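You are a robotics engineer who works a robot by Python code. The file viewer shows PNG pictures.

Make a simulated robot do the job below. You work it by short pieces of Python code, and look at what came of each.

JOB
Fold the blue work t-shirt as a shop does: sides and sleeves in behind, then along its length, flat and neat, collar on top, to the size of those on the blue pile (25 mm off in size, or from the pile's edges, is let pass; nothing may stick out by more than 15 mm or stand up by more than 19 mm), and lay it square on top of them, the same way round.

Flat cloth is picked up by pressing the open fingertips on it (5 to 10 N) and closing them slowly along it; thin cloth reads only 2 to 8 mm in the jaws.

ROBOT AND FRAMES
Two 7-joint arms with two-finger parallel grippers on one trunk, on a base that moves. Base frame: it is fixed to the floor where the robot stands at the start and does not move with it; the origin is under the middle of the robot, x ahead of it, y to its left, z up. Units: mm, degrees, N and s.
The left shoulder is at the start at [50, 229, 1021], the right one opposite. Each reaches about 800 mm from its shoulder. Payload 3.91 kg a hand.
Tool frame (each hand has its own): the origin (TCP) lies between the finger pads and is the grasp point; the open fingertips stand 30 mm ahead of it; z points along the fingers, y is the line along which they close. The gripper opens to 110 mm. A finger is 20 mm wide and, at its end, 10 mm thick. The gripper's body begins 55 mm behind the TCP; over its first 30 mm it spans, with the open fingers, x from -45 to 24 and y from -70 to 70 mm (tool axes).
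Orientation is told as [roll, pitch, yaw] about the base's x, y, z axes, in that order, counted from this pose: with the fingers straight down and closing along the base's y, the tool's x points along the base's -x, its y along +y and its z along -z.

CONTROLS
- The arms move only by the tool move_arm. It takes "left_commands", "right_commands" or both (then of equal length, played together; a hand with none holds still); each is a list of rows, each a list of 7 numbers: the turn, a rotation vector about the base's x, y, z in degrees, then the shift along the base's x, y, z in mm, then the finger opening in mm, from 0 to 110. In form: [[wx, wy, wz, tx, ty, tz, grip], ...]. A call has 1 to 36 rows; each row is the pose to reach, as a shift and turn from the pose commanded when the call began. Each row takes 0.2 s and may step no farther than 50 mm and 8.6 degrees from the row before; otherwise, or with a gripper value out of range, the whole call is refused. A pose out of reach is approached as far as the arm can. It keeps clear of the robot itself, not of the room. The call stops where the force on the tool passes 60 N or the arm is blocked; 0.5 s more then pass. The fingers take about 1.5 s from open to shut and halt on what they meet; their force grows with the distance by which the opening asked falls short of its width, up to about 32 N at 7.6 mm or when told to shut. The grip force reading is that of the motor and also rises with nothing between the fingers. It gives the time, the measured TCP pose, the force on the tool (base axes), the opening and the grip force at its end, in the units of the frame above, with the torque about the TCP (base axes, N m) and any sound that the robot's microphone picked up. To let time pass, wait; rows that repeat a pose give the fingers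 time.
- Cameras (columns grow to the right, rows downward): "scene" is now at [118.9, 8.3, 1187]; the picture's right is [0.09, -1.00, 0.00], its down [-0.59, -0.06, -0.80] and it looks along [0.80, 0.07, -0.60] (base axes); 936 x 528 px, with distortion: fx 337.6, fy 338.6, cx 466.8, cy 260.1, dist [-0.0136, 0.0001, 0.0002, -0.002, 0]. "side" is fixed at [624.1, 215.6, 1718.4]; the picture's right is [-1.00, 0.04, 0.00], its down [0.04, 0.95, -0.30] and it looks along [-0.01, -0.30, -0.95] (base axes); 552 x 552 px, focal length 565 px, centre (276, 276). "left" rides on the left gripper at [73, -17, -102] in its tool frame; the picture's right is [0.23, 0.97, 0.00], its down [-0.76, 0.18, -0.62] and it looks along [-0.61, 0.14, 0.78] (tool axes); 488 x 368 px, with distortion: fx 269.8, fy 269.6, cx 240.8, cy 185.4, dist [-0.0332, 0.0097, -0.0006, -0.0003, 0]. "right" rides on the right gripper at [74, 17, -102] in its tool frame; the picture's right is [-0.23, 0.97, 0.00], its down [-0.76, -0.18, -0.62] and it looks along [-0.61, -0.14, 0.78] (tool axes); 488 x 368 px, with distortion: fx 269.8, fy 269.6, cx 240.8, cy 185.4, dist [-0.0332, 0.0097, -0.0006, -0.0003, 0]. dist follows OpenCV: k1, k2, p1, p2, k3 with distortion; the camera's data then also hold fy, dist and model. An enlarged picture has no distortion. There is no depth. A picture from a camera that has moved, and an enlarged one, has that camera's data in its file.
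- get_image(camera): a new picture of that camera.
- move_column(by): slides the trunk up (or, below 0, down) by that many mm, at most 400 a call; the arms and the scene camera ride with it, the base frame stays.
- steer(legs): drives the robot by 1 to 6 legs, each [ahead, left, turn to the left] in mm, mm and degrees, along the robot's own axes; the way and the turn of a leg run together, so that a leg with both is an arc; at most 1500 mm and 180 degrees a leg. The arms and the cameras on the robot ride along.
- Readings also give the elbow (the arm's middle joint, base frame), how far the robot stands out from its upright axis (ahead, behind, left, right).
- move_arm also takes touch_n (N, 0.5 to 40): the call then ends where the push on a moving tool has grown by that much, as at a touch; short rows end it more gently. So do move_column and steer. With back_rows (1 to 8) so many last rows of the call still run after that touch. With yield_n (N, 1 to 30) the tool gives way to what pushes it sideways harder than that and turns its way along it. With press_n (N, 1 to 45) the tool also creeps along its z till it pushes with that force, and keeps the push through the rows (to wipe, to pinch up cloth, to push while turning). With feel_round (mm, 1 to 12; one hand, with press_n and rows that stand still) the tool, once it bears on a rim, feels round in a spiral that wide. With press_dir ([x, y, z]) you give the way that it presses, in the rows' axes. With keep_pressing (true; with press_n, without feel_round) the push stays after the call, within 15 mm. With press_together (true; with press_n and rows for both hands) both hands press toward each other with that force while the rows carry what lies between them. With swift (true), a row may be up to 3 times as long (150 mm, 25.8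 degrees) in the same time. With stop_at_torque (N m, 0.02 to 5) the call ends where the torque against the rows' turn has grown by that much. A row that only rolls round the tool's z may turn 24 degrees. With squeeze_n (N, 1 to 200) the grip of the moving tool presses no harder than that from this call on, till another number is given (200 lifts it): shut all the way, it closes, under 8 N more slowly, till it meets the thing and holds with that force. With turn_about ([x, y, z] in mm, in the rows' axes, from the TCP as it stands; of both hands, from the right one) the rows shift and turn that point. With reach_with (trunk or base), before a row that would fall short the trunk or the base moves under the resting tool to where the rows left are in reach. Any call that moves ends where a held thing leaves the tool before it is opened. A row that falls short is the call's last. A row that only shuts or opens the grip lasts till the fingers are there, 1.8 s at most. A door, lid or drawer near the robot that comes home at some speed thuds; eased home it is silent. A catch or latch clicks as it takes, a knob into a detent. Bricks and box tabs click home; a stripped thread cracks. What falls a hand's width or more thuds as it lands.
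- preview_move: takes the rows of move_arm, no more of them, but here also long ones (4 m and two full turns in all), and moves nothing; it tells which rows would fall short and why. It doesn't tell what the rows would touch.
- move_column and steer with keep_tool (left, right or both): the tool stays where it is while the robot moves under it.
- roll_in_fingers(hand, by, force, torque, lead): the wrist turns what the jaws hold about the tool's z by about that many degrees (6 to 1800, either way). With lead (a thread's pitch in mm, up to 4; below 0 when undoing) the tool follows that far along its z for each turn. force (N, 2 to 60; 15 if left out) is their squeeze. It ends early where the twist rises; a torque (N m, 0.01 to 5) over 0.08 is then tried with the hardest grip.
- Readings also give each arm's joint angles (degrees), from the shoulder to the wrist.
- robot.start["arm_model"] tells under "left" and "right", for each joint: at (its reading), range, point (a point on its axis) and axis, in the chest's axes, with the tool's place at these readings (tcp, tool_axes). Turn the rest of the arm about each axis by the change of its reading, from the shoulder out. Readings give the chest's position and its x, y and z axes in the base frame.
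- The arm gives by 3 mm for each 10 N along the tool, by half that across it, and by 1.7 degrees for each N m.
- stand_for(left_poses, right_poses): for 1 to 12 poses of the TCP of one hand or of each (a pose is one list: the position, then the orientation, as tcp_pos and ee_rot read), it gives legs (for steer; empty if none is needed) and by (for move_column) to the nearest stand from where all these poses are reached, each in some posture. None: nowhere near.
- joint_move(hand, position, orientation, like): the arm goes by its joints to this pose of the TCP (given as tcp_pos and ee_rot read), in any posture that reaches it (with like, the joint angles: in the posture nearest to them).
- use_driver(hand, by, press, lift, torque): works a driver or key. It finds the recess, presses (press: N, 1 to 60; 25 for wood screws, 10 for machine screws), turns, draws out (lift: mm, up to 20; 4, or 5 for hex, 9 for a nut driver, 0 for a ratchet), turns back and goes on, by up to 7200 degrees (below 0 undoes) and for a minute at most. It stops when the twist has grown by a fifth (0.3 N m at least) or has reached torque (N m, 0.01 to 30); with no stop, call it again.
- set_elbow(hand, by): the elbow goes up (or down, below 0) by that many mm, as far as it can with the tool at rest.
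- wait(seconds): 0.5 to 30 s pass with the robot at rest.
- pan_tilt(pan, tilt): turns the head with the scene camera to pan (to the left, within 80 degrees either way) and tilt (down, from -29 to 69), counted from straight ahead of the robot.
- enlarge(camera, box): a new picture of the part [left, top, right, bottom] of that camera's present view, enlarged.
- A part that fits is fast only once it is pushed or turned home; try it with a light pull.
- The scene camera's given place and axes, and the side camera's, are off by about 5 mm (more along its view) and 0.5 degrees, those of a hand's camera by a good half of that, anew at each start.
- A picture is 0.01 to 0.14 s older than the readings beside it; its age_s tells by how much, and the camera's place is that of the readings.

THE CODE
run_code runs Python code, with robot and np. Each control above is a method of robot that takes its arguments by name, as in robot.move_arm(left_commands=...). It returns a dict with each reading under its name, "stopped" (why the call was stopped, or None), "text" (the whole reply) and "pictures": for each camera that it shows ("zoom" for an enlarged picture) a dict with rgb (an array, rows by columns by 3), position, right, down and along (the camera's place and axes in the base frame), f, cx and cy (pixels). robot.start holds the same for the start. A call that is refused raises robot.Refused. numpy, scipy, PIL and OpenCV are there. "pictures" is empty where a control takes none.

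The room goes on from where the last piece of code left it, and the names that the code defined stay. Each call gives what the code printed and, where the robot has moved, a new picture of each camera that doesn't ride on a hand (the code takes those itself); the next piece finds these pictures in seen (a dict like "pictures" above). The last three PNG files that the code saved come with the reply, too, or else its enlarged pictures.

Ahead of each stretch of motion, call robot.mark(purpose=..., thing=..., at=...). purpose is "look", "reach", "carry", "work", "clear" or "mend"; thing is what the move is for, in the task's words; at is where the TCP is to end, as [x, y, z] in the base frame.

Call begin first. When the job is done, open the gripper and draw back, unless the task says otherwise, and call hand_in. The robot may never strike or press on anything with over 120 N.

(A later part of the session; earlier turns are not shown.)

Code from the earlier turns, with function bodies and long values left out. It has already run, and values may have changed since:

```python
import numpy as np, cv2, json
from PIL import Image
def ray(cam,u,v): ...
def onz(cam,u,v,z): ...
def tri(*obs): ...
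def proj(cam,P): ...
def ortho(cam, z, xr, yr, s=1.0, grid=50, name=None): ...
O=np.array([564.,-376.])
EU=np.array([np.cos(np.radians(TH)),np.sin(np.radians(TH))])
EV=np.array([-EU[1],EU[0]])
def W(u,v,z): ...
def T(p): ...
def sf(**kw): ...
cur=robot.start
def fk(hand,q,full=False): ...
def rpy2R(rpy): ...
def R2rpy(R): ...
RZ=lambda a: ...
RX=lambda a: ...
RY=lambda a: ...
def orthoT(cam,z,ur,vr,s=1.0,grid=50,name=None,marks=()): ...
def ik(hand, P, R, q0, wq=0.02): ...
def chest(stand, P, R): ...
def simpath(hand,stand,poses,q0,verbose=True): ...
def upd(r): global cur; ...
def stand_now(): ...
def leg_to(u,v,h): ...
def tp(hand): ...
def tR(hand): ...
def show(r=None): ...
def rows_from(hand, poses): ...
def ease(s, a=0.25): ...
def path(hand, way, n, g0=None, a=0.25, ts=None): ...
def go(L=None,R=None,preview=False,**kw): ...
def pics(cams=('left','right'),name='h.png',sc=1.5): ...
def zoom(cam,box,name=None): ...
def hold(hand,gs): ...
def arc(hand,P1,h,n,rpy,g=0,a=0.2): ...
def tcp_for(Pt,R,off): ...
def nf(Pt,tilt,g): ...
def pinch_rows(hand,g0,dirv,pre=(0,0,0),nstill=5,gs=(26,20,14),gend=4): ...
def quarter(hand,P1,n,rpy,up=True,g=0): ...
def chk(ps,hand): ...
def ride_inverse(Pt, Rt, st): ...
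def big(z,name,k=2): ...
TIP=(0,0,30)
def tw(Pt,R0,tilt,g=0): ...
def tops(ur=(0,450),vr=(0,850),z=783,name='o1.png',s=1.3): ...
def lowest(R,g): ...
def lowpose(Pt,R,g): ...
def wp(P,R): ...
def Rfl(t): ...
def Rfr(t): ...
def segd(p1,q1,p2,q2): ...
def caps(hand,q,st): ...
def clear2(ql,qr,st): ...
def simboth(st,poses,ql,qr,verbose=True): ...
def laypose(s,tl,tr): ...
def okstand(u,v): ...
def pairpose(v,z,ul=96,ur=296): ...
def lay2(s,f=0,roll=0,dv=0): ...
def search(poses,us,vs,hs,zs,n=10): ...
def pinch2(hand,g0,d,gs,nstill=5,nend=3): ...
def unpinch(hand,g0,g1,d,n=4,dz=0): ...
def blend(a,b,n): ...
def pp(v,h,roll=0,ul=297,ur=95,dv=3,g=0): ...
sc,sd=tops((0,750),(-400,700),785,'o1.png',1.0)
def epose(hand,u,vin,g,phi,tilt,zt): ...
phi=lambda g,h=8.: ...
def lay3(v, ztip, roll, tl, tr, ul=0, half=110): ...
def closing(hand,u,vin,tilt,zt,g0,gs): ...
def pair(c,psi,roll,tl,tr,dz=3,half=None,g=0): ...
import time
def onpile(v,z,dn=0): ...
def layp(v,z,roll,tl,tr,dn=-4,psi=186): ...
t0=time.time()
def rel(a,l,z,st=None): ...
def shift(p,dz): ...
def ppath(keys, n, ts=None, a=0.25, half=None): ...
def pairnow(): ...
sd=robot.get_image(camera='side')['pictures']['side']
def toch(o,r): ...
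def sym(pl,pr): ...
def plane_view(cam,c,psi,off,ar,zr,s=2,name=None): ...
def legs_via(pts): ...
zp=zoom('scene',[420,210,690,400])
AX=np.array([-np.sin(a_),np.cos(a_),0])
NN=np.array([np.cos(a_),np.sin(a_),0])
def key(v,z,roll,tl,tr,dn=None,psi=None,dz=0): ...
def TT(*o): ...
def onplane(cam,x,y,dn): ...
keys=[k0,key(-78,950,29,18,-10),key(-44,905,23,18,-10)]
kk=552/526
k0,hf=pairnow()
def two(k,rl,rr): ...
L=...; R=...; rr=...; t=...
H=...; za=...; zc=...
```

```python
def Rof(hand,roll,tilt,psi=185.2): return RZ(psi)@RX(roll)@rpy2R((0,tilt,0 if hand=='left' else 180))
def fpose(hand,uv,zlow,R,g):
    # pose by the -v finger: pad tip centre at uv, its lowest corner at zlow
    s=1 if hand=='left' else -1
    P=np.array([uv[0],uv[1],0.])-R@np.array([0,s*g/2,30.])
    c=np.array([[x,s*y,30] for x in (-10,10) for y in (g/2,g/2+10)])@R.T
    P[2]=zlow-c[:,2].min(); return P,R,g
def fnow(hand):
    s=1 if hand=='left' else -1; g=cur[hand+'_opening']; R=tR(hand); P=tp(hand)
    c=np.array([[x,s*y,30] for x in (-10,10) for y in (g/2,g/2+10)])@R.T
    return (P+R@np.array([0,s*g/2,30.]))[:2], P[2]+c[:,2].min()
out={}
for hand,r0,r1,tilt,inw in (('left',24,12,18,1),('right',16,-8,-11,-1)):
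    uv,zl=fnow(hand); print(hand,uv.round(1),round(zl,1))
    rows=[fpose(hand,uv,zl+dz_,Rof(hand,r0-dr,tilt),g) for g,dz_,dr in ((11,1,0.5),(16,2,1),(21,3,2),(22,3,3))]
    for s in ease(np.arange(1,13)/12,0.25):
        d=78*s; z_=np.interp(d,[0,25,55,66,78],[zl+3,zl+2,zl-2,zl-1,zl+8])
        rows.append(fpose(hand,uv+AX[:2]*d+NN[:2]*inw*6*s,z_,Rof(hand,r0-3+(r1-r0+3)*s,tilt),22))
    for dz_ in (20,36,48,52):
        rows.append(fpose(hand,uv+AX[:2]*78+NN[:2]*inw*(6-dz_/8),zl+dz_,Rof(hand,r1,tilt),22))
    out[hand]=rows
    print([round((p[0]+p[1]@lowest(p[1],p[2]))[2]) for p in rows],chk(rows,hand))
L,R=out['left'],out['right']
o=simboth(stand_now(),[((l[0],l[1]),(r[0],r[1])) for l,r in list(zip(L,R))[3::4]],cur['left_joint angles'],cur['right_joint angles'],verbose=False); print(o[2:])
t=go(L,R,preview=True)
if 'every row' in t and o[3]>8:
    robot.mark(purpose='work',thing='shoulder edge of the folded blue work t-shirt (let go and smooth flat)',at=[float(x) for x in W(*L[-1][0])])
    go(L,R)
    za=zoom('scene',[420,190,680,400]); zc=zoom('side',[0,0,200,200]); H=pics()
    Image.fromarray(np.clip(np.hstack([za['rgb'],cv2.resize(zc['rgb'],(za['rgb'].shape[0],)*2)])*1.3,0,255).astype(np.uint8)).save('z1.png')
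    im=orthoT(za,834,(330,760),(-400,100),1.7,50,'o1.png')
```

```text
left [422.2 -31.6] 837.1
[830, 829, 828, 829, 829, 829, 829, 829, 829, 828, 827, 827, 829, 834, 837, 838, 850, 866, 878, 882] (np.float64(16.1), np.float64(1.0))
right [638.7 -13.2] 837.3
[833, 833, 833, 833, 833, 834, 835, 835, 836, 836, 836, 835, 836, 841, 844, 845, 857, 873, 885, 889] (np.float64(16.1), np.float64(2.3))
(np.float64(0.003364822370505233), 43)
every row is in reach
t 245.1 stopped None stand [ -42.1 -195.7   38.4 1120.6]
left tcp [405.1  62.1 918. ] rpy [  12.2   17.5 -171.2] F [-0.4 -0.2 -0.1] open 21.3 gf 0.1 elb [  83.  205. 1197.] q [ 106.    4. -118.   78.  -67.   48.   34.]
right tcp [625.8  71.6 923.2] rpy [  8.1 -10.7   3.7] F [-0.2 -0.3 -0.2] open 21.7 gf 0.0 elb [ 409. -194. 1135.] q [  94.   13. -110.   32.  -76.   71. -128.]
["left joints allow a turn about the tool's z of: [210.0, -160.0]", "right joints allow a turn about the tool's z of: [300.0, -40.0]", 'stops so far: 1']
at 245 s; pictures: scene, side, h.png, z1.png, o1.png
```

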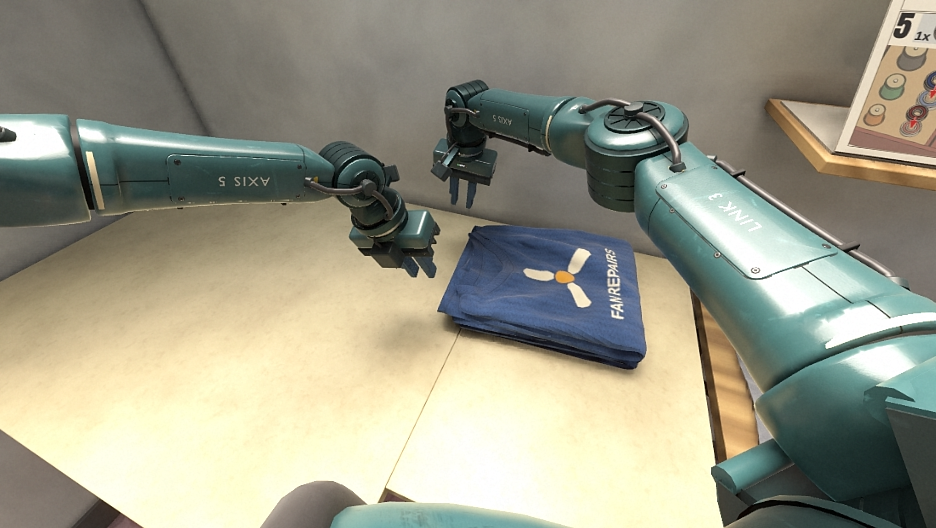

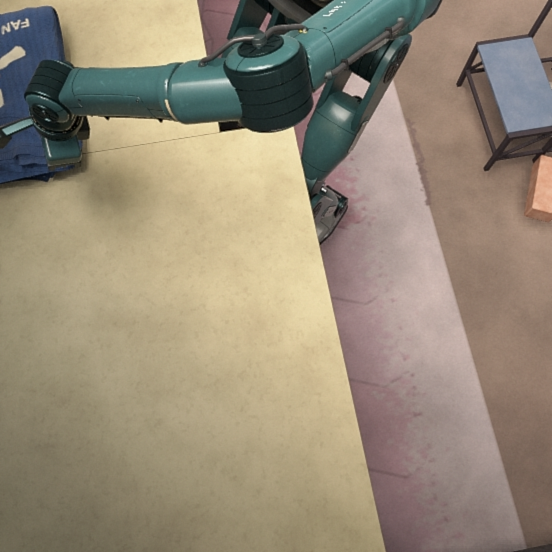

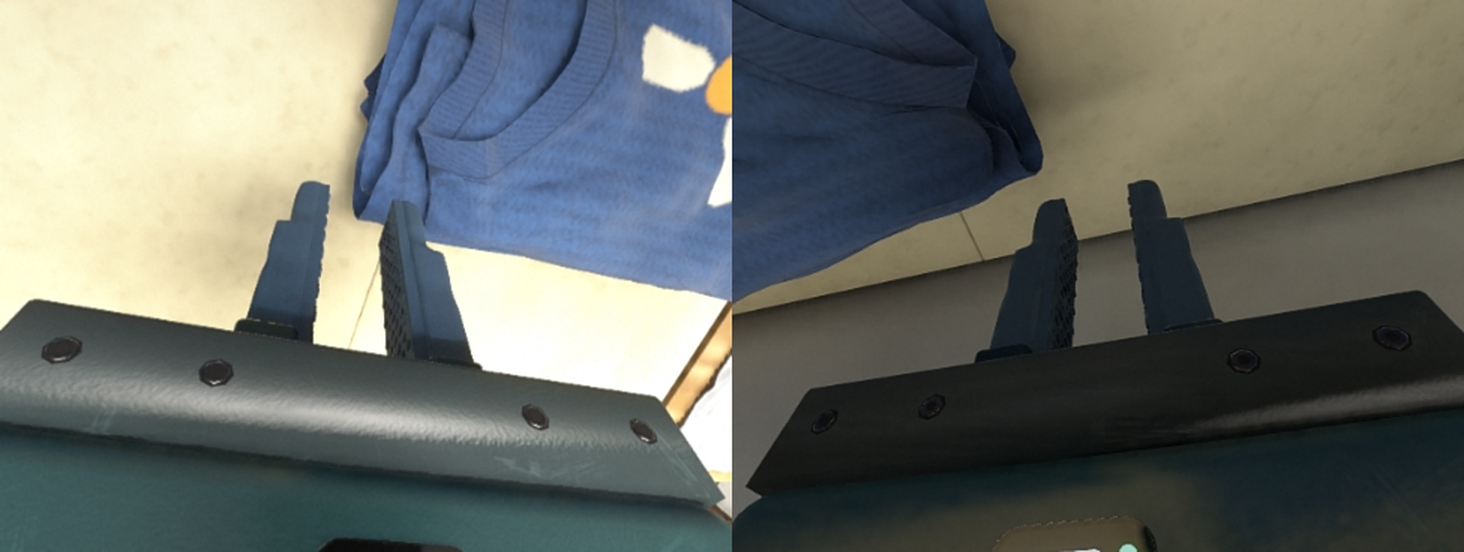

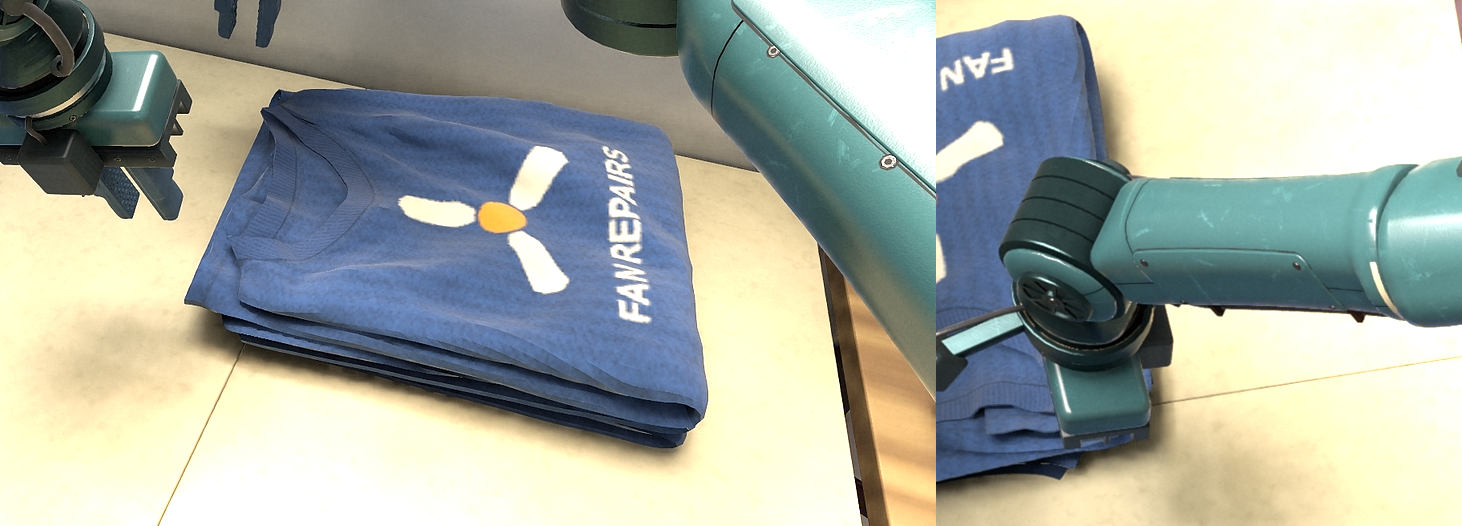

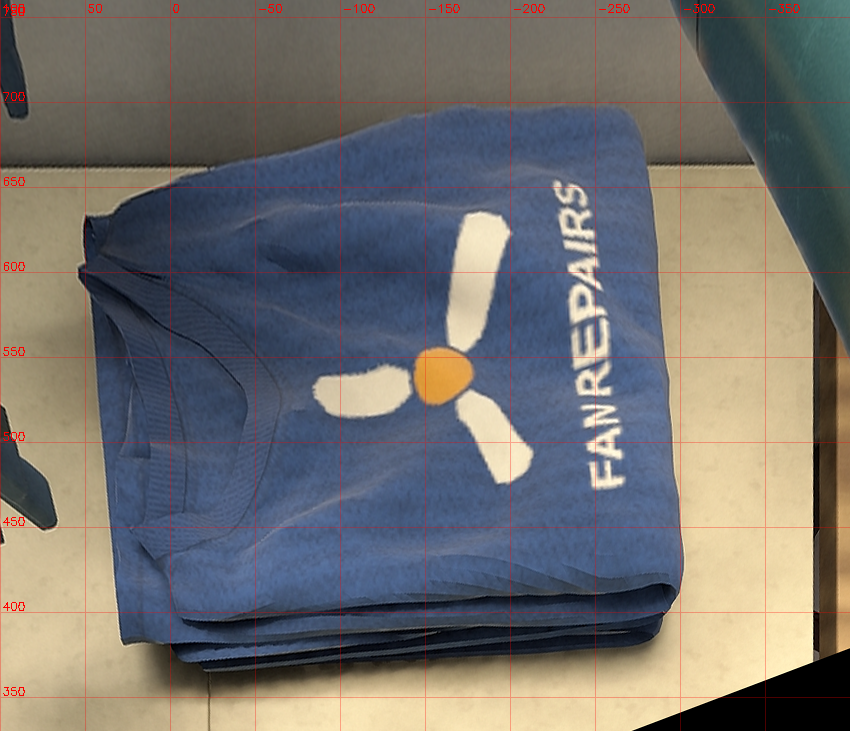

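```python
z1=zoom('scene',[425,215,545,345]); z2=zoom('left',[220,0,420,180]); z3=zoom('right',[40,0,230,150])
def sv(z,name,k=1.5,gain=1.3):
    im=cv2.resize(z['rgb'],None,fx=k,fy=k,interpolation=cv2.INTER_CUBIC); Image.fromarray(np.clip(im.astype(float)*gain,0,255).astype(np.uint8)).save(name)
sv(z1,'z1.png',1.6,1.5); sv(z2,'z2.png',2.5,1.1); sv(z3,'z3.png',2.5,2.2)
```

```text
at 245 s; pictures: z1.png, z2.png, z3.png
```

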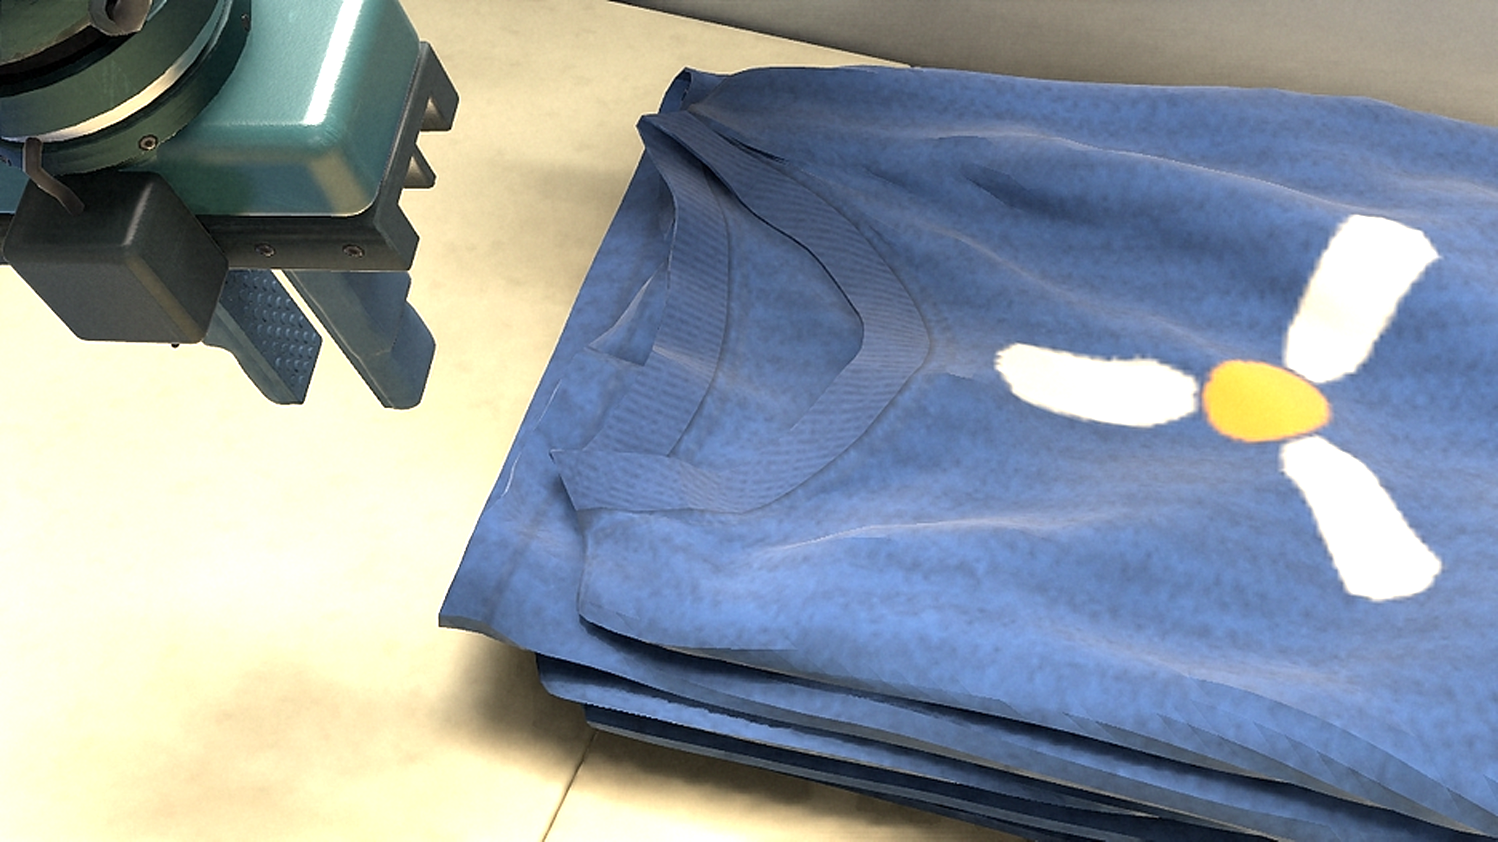

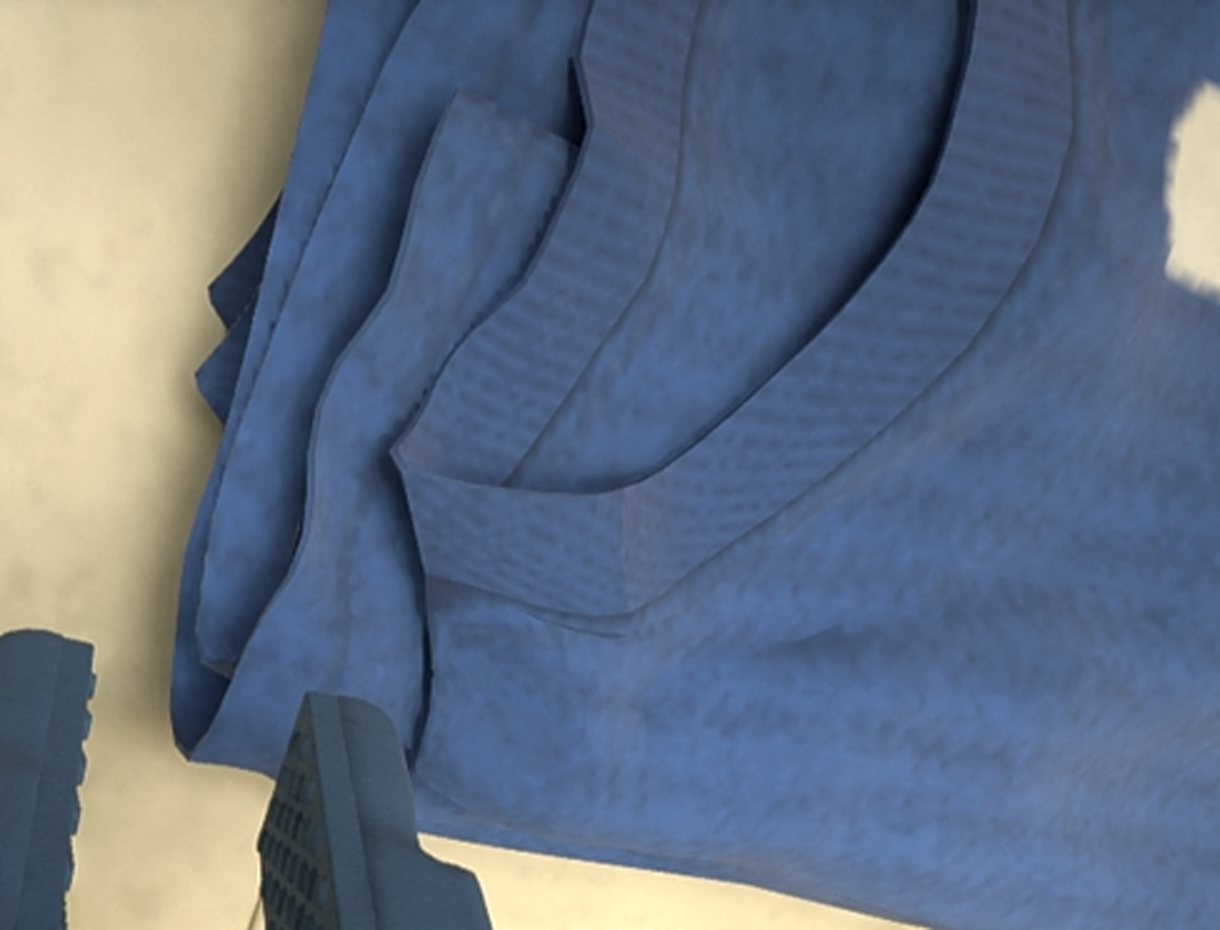

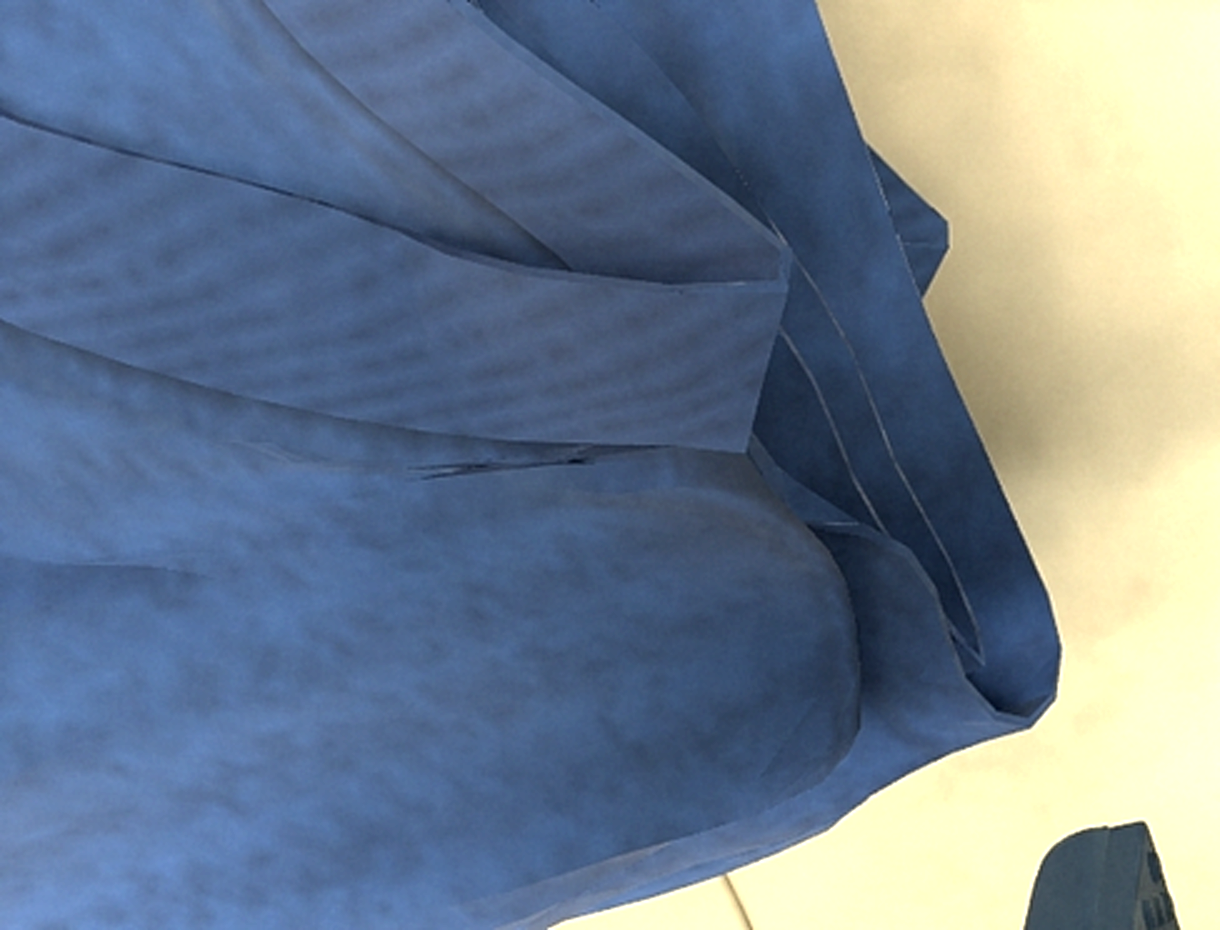

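```python
zl=zoom('left',[200,0,488,215]); zr=zoom('right',[0,0,250,200]); zs=zoom('side',[0,0,200,200]); za=zoom('scene',[425,205,665,385])
def tile(cams,z,ur,vr,s,name,gains=None,cols=2):
    ims=[np.clip(orthoT(c,z,ur,vr,s,50).astype(float)*(g),0,255).astype(np.uint8) for c,g in zip(cams,gains or [1.3]*len(cams))]
    rows=[np.hstack(ims[i:i+cols]) for i in range(0,len(ims),cols)]
    Image.fromarray(np.vstack(rows)).save(name)
tile([za,zs,zl,zr],832,(360,720),(-330,90),2.0,'o1.png',[1.4,1.4,1.1,2.0])
```

```text
at 245 s; pictures: o1.png
```

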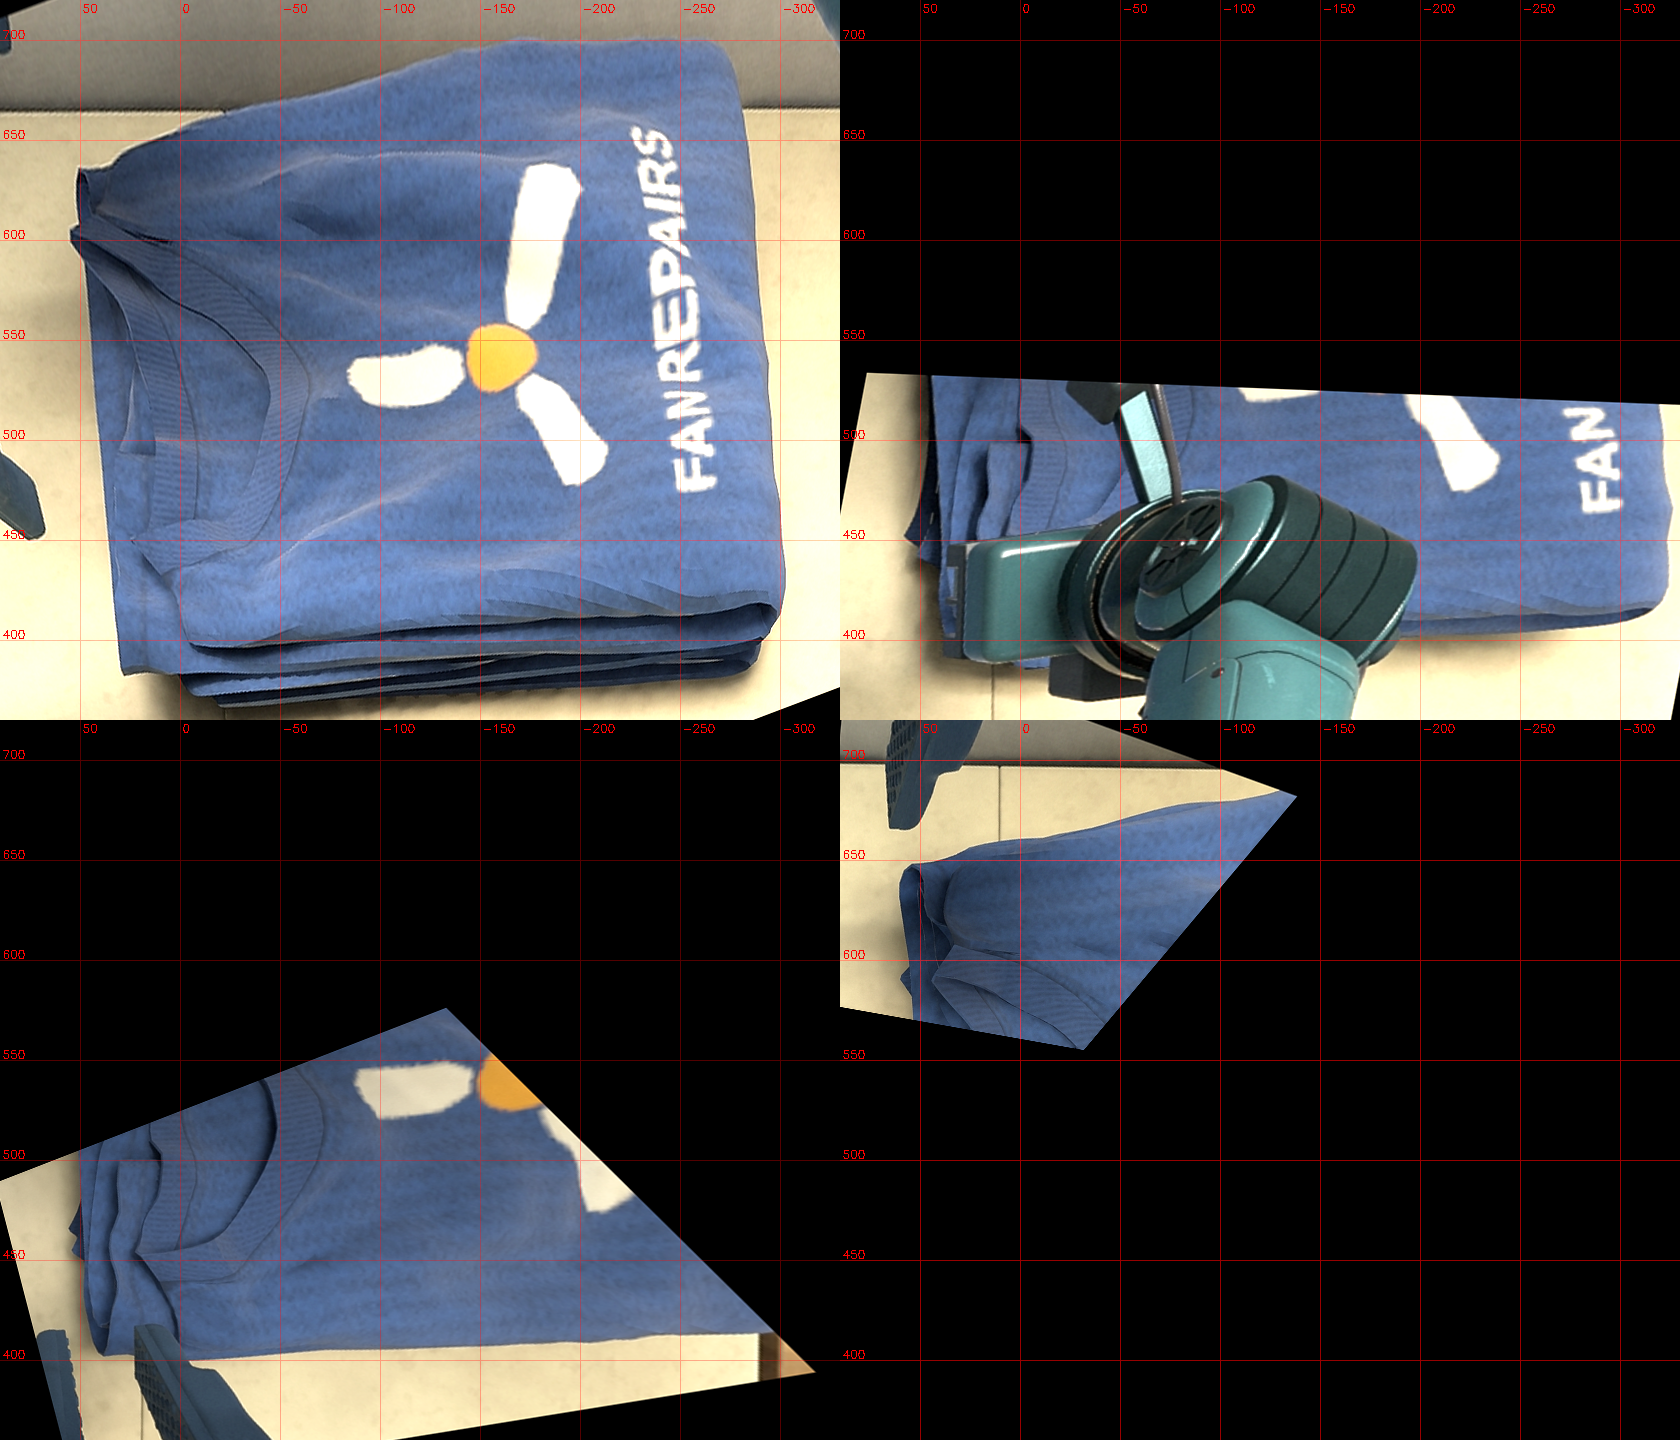

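```python
show()
def fromortho(cam,x,y,z=832,ur=(360,720),vr=(-330,90),s=2.0):
    u=ur[1]-y/s; v=vr[1]-x/s; p=proj(cam,W(u,v,z)); return (cam,p[0],p[1])
A=lambda x,y:fromortho(za,x,y); S_=lambda x,y:fromortho(zs,x-840,y); Lc=lambda x,y:fromortho(zl,x,y-720); Rc=lambda x,y:fromortho(zr,x-840,y-720)
print('near neck corner',TT(A(131,539),Lc(135,1253)))
print('near seam',TT(A(160,572),Lc(163,1280)))
print('blade top far corner',TT(A(355,358),Lc(356,1069)))
print('blade top near corner',TT(A(365,403),Lc(380,1117)))
print('lower blade corner',TT(A(570,485),Lc(592,1211)),TT(A(570,485),S_(1455,491)))
print('lower blade corner2',TT(A(607,450),S_(1499,460)))
print('F top',TT(A(680,492),S_(1583,513)),'F foot',TT(A(715,490),S_(1622,510)))
print('hem near corner',TT(A(121,672),Lc(104,1355)),TT(A(121,672),S_(946,662)))
print('far neck corner',TT(A(71,236),Rc(932,979)))
print('far seam',TT(A(100,225),Rc(955,945)))
print('hem far corner',TT(A(78,169),Rc(910,865)))
print('flap corner',TT(A(120,454),Lc(119,1160)),TT(A(120,454),S_(990,442)))
```

```text
t 245.1 stopped None stand [ -42.1 -195.7   38.4 1120.6]
left tcp [405.1  62.1 918. ] rpy [  12.2   17.5 -171.2] F [-0.4 -0.2 -0.1] open 21.3 gf 0.1 elb [  83.  205. 1197.] q [ 106.    4. -118.   78.  -67.   48.   34.]
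right tcp [625.8  71.6 923.2] rpy [  8.1 -10.7   3.7] F [-0.2 -0.3 -0.2] open 21.7 gf 0.0 elb [ 409. -194. 1135.] q [  94.   13. -110.   32.  -76.   71. -128.]
near neck corner (array([452.,  24., 832.]), [1.7, 1.7])
near seam (array([438.,   9., 830.]), [2.5, 2.5])
blade top far corner (array([545., -88., 831.]), [1.6, 1.6])
blade top near corner (array([518., -94., 836.]), [2.4, 2.4])
lower blade corner (array([ 473., -195.,  838.]), [1.0, 1.0]) (array([ 463., -195.,  852.]), [4.1, 4.1])
lower blade corner2 (array([ 477., -212.,  856.]), [4.4, 4.4])
F top (array([ 448., -245.,  865.]), [4.1, 4.1]) F foot (array([ 449., -261.,  867.]), [4.8, 4.8])
hem near corner (array([398.,  34., 815.]), [2.5, 2.5]) (array([391.,  33., 824.]), [0.6, 0.6])
far neck corner (array([585.,  47., 847.]), [1.3, 1.3])
far seam (array([603.,  36., 838.]), [2.8, 2.8])
hem far corner (array([654.,  56., 819.]), [2.0, 2.0])
flap corner (array([499.,  31., 828.]), [2.3, 2.3]) (array([490.,  25., 842.]), [5.2, 5.2])
at 245 s; pictures: none, as the robot has not moved
```

```python
from scipy.ndimage import uniform_filter, gaussian_filter, median_filter
def gray(c): 
    return cv2.cvtColor(c['rgb'],cv2.COLOR_RGB2GRAY).astype(np.float32)
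def warp(cam,g,z,ur,vr,s,off=(0,0,0)):
    us=np.arange(ur[1],ur[0],-1/s); vs=np.arange(vr[1],vr[0],-1/s); U,V=np.meshgrid(us+off[0],vs+off[1],indexing='ij')
    X=O[0]+U*EU[0]+V*EV[0]; Y=O[1]+U*EU[1]+V*EV[1]
    uv=np.nan_to_num(proj(cam,np.stack([X,Y,np.zeros_like(X)+z+off[2]],-1)),nan=-10).astype(np.float32)
    return cv2.remap(g,uv[...,0],uv[...,1],cv2.INTER_LINEAR,borderValue=0)
def match(c1,c2,z,u,v,h=22,s=2,rng=30):
    a=warp(c1,gray(c1),z,(u-h,u+h),(v-h,v+h),s); b=warp(c2,gray(c2),z,(u-h-rng,u+h+rng),(v-h-rng,v+h+rng),s)
    m=cv2.matchTemplate(b,a,cv2.TM_CCOEFF_NORMED); _,mx,_,loc=cv2.minMaxLoc(m)
    u2=u+rng-loc[1]/s; v2=v+rng-loc[0]/s
    p1=proj(c1,W(u,v,z)); p2=proj(c2,W(u2,v2,z)); return TT((c1,*p1),(c2,*p2)),round(mx,2)
print('pile F',match(zp,sd,815,475,-228),'pile blade',match(zp,sd,815,490,-175))
print('mine F',match(za,zs,855,468,-250),'mine blade',match(za,zs,850,480,-190))
# seam on the table in both cameras
for c,n in ((za,'scene'),(zs,'side'),(zl,'left')):
    g=warp(c,gray(c),780,(330,375),(-30,20),4); prof=g.mean(0); print(n,'seam v',20-np.argmin(prof-gaussian_filter(prof,10))/4)
```

```text
pile F ((array([ 472., -229.,  825.]), [4.3, 4.3]), 0.97) pile blade ((array([ 485., -176.,  827.]), [4.3, 4.3]), 0.99)
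mine F ((array([ 462., -250.,  867.]), [4.3, 4.3]), 0.98) mine blade ((array([ 481., -192.,  855.]), [4.6, 4.6]), 0.98)
scene seam v -7.5
side seam v -18.75
left seam v -3.5
at 245 s; pictures: none, as the robot has not moved
```

```python
import matplotlib; matplotlib.use('Agg')
def hp(g,s1=1.0,s2=6): 
    l=np.log(np.maximum(g,1)); return gaussian_filter(l,s1)-gaussian_filter(l,s2)
def sweep(c1,c2,ur,vr,zs_,s=1.5,off1=(0,0,0),off2=(0,0,0),w=21):
    g1=gray(c1)+1; g2=gray(c2)+1; sc=[]
    for z in zs_:
        a=warp(c1,g1,z,ur,vr,s,off1); b=warp(c2,g2,z,ur,vr,s,off2); ok=uniform_filter(((a>0.9)&(b>0.9)).astype(float),w+8)>0.999
        a=np.clip(hp(a),-0.06,0.06); b=np.clip(hp(b),-0.06,0.06); f=lambda x:gaussian_filter(x,w/3)
        n=(f(a*b)-f(a)*f(b))/np.sqrt(np.maximum((f(a*a)-f(a)**2)*(f(b*b)-f(b)**2),1e-14)); sc.append(np.where(ok,n,-1))
    sc=np.array(sc); return np.array(zs_)[sc.argmax(0)],sc.max(0)
def bestoff(c1,c2,ur,vr,zs_,cands,**k):
    r=[(np.mean(np.clip(sweep(c1,c2,ur,vr,zs_,off2=o,**k)[1],0,1)),o) for o in cands]; r.sort(reverse=True); return r[:3]
def hshow(items,ur,vr,name,lo=810,hi=870,thr=0.45):
    import matplotlib.pyplot as plt
    fig,ax=plt.subplots(1,len(items),figsize=(8*len(items),7),squeeze=False)
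    for a,(t,(Z,C)) in zip(ax[0],items):
        m=a.imshow(np.where(C>thr,Z,np.nan),extent=(vr[1],vr[0],ur[0],ur[1]),vmin=lo,vmax=hi,cmap='turbo'); a.set_title(t); a.grid(alpha=.3); plt.colorbar(m,ax=a,shrink=.7)
    plt.tight_layout(); plt.savefig(name,dpi=90); plt.close()
t0=time.time()
print(bestoff(za,zl,(420,540),(-200,-20),np.arange(815,865,2.),[(du,dv,0) for du,dv in ((0,0),(2,2),(4,4),(6,4),(-2,2),(2,6),(4,0),(6,6),(8,4))],s=1.2),time.time()-t0)
print(bestoff(za,zs,(420,515),(-290,-170),np.arange(815,875,2.),[(du,-11,0) for du in (-14,-12,-10,-8,-6,-4)],s=1.2),time.time()-t0)
```

```text
Traceback (most recent call last):
  File "code114", line 1, in <module>
    import matplotlib; matplotlib.use('Agg')
    ^^^^^^^^^^^^^^^^^
ModuleNotFoundError: No module named 'matplotlib'
at 245 s; pictures: none, as the robot has not moved
```

```python
def hp(g,s1=1.0,s2=6): 
    l=np.log(np.maximum(g,1)); return cv2.GaussianBlur(l,(0,0),s1)-cv2.GaussianBlur(l,(0,0),s2)
def sweep(c1,c2,ur,vr,zs_,s=1.5,off1=(0,0,0),off2=(0,0,0),w=21):
    g1=gray(c1)+1; g2=gray(c2)+1; sc=[]; f=lambda x:cv2.GaussianBlur(x,(0,0),w/3)
    for z in zs_:
        a=warp(c1,g1,z,ur,vr,s,off1); b=warp(c2,g2,z,ur,vr,s,off2); ok=cv2.blur(((a>0.9)&(b>0.9)).astype(np.float32),(w,w))>0.999
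        a=np.clip(hp(a),-0.06,0.06); b=np.clip(hp(b),-0.06,0.06); ma=f(a); mb=f(b)
        n=(f(a*b)-ma*mb)/np.sqrt(np.maximum((f(a*a)-ma**2)*(f(b*b)-mb**2),1e-14)); sc.append(np.where(ok,n,-1))
    sc=np.array(sc); return np.array(zs_)[sc.argmax(0)],sc.max(0)
def bestoff(c1,c2,ur,vr,zs_,cands,**k):
    r=[(round(float(np.mean(np.clip(sweep(c1,c2,ur,vr,zs_,off2=o,**k)[1],0,1))),3),o) for o in cands]; r.sort(reverse=True); return r[:3]
def hshow(items,ur,vr,name,lo=805,hi=865,thr=0.45,s=2.0,step=25):
    ims=[]
    for t,(Z,C) in items:
        sz=(int((vr[1]-vr[0])*s),int((ur[1]-ur[0])*s)); Z=cv2.resize(Z.astype(np.float32),sz,interpolation=cv2.INTER_NEAREST); C=cv2.resize(C.astype(np.float32),sz)
        im=np.ascontiguousarray(cv2.applyColorMap(np.clip((Z-lo)/(hi-lo)*255,0,255).astype(np.uint8),cv2.COLORMAP_TURBO)[...,::-1]); im[C<thr]=255
        for u in range(int(np.ceil(ur[0]/step))*step,ur[1],step):
            y=int((ur[1]-u)*s); cv2.putText(im,str(u),(0,y),0,0.35,(200,0,200),1)
            for v in range(int(np.ceil(vr[0]/step))*step,vr[1],step):
                x=int((vr[1]-v)*s); cv2.putText(im,str(v),(x-10,10),0,0.35,(200,0,200),1)
                sl=(slice(max(y-10,0),y+10),slice(max(x-10,0),x+10)); ok=C[sl]>thr
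                if ok.size and ok.mean()>0.5: cv2.putText(im,'%d'%(np.median(Z[sl][ok])-800),(x-9,y+4),0,0.42,(0,0,0),1)
        cv2.putText(im,t,(40,30),0,0.6,(0,0,0),1); ims.append(im)
    Image.fromarray(np.hstack(ims)).save(name)
t0=time.time()
print(bestoff(za,zl,(420,540),(-200,-20),np.arange(815,865,2.),[(du,dv,0) for du,dv in ((0,0),(2,2),(4,4),(6,4),(-2,2),(2,6),(4,0),(6,6),(8,4),(0,4),(-2,4))],s=1.2),time.time()-t0)
print(bestoff(za,zs,(420,515),(-290,-170),np.arange(815,875,2.),[(du,-11,0) for du in (-14,-12,-10,-8,-6,-4,6,8,10)],s=1.2),time.time()-t0)
print(bestoff(za,zr,(590,660),(-90,20),np.arange(815,865,2.),[(du,dv,0) for du,dv in ((0,0),(2,2),(4,4),(6,4),(-2,2),(2,6),(4,0),(6,6),(8,4),(0,4),(-2,4))],s=1.2),time.time()-t0)
```

```text
[(0.516, (8, 4, 0)), (0.514, (4, 0, 0)), (0.511, (6, 4, 0))] 1.145254135131836
[(0.581, (6, -11, 0)), (0.51, (8, -11, 0)), (0.47, (-8, -11, 0))] 1.703355312347412
[(0.525, (6, 6, 0)), (0.523, (6, 4, 0)), (0.518, (8, 4, 0))] 2.084934711456299
at 245 s; pictures: none, as the robot has not moved
```

```python
ur=(380,700); vr=(-320,70); zs_=np.arange(800,880,1.5); OS=(-6,-4,0); OD=(0,-15,0)
m1=sweep(za,zl,ur,vr,zs_,1.5,OS,(0,0,0),w=24); m2=sweep(za,zs,ur,vr,zs_,1.5,OS,OD,w=24); m3=sweep(za,zr,ur,vr,zs_,1.5,OS,(0,1,0),w=24)
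mm=(np.where(m1[1]>m3[1],m1[0],m3[0]),np.maximum(m1[1],m3[1]))
hshow([('scene+hands',mm),('scene+side',m2)],ur,vr,'o1.png',thr=0.5,s=2.2)
m4=sweep(zp,sd,ur,vr,np.arange(785,840,1.5),1.5,OS,OD,w=30)
hshow([('pile before',m4)],ur,vr,'o2.png',thr=0.4,s=2.0)
```

```text
at 245 s; pictures: o1.png, o2.png
```

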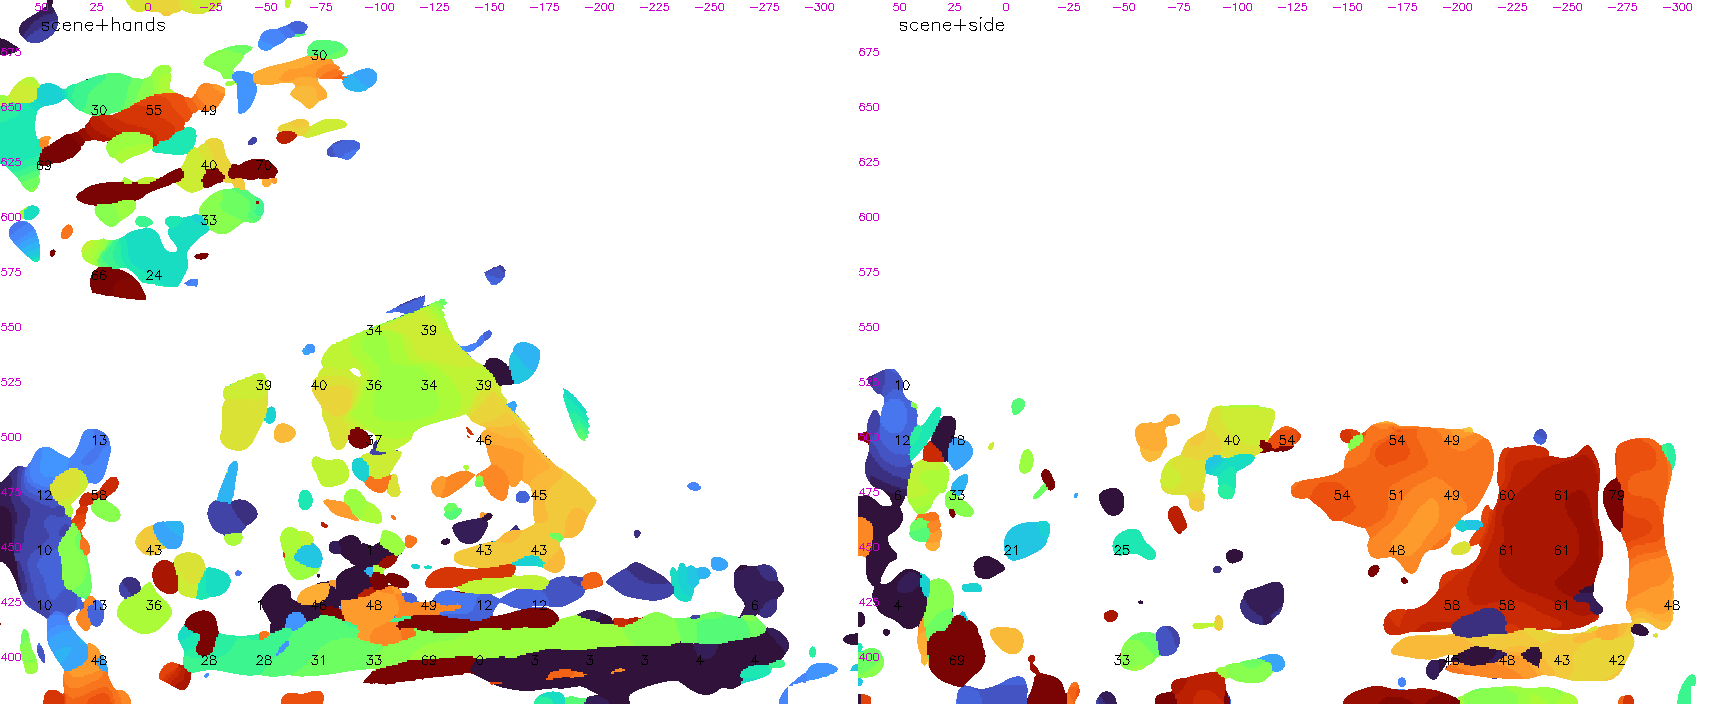

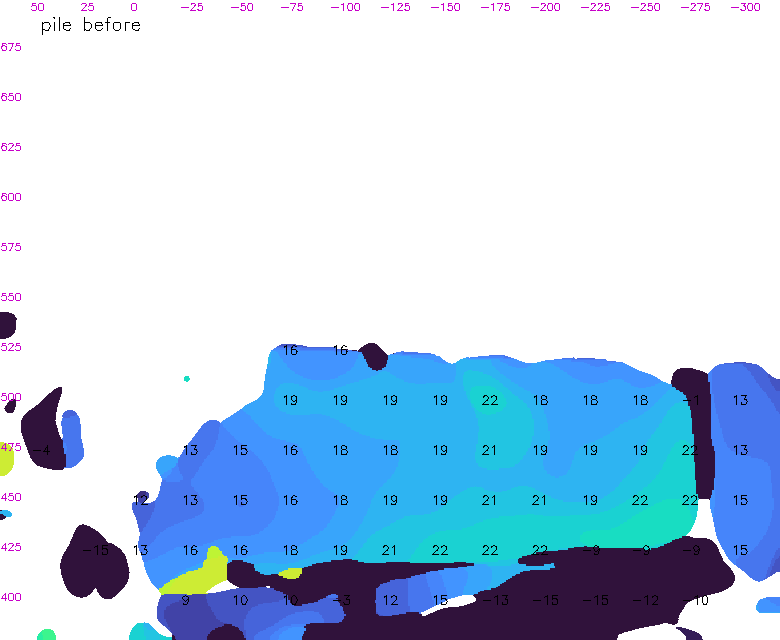

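```python
sd0=dict(sd); sd0['rgb']=cv2.resize(np.array(Image.open('sd.png'))[...,:3],(552,552),interpolation=cv2.INTER_AREA)
ur0=(50,360); vr0=(200,560)
m5=sweep(sc,sd0,ur0,vr0,np.arange(775,840,1.5),1.0,(-8,0,0),(-6,-10,0),w=27)
print(bestoff(sc,sd0,(120,320),(240,460),np.arange(785,835,2.),[(du,-10,0) for du in (-6,-4,-2,0,2,4,6,8)],s=1.0,w=27))
hshow([('on table',m5)],ur0,vr0,'o2.png',lo=775,hi=835,thr=0.3,s=2.0)
z1=zoom('scene',[540,290,660,380]); sv(z1,'z1.png',1.7,1.8)
z2=zoom('side',[0,0,90,90]); sv(z2,'z2.png',1.6,1.5)
```

```text
[(0.447, (6, -10, 0)), (0.445, (2, -10, 0)), (0.445, (0, -10, 0))]
at 245 s; pictures: o2.png, z1.png, z2.png
```

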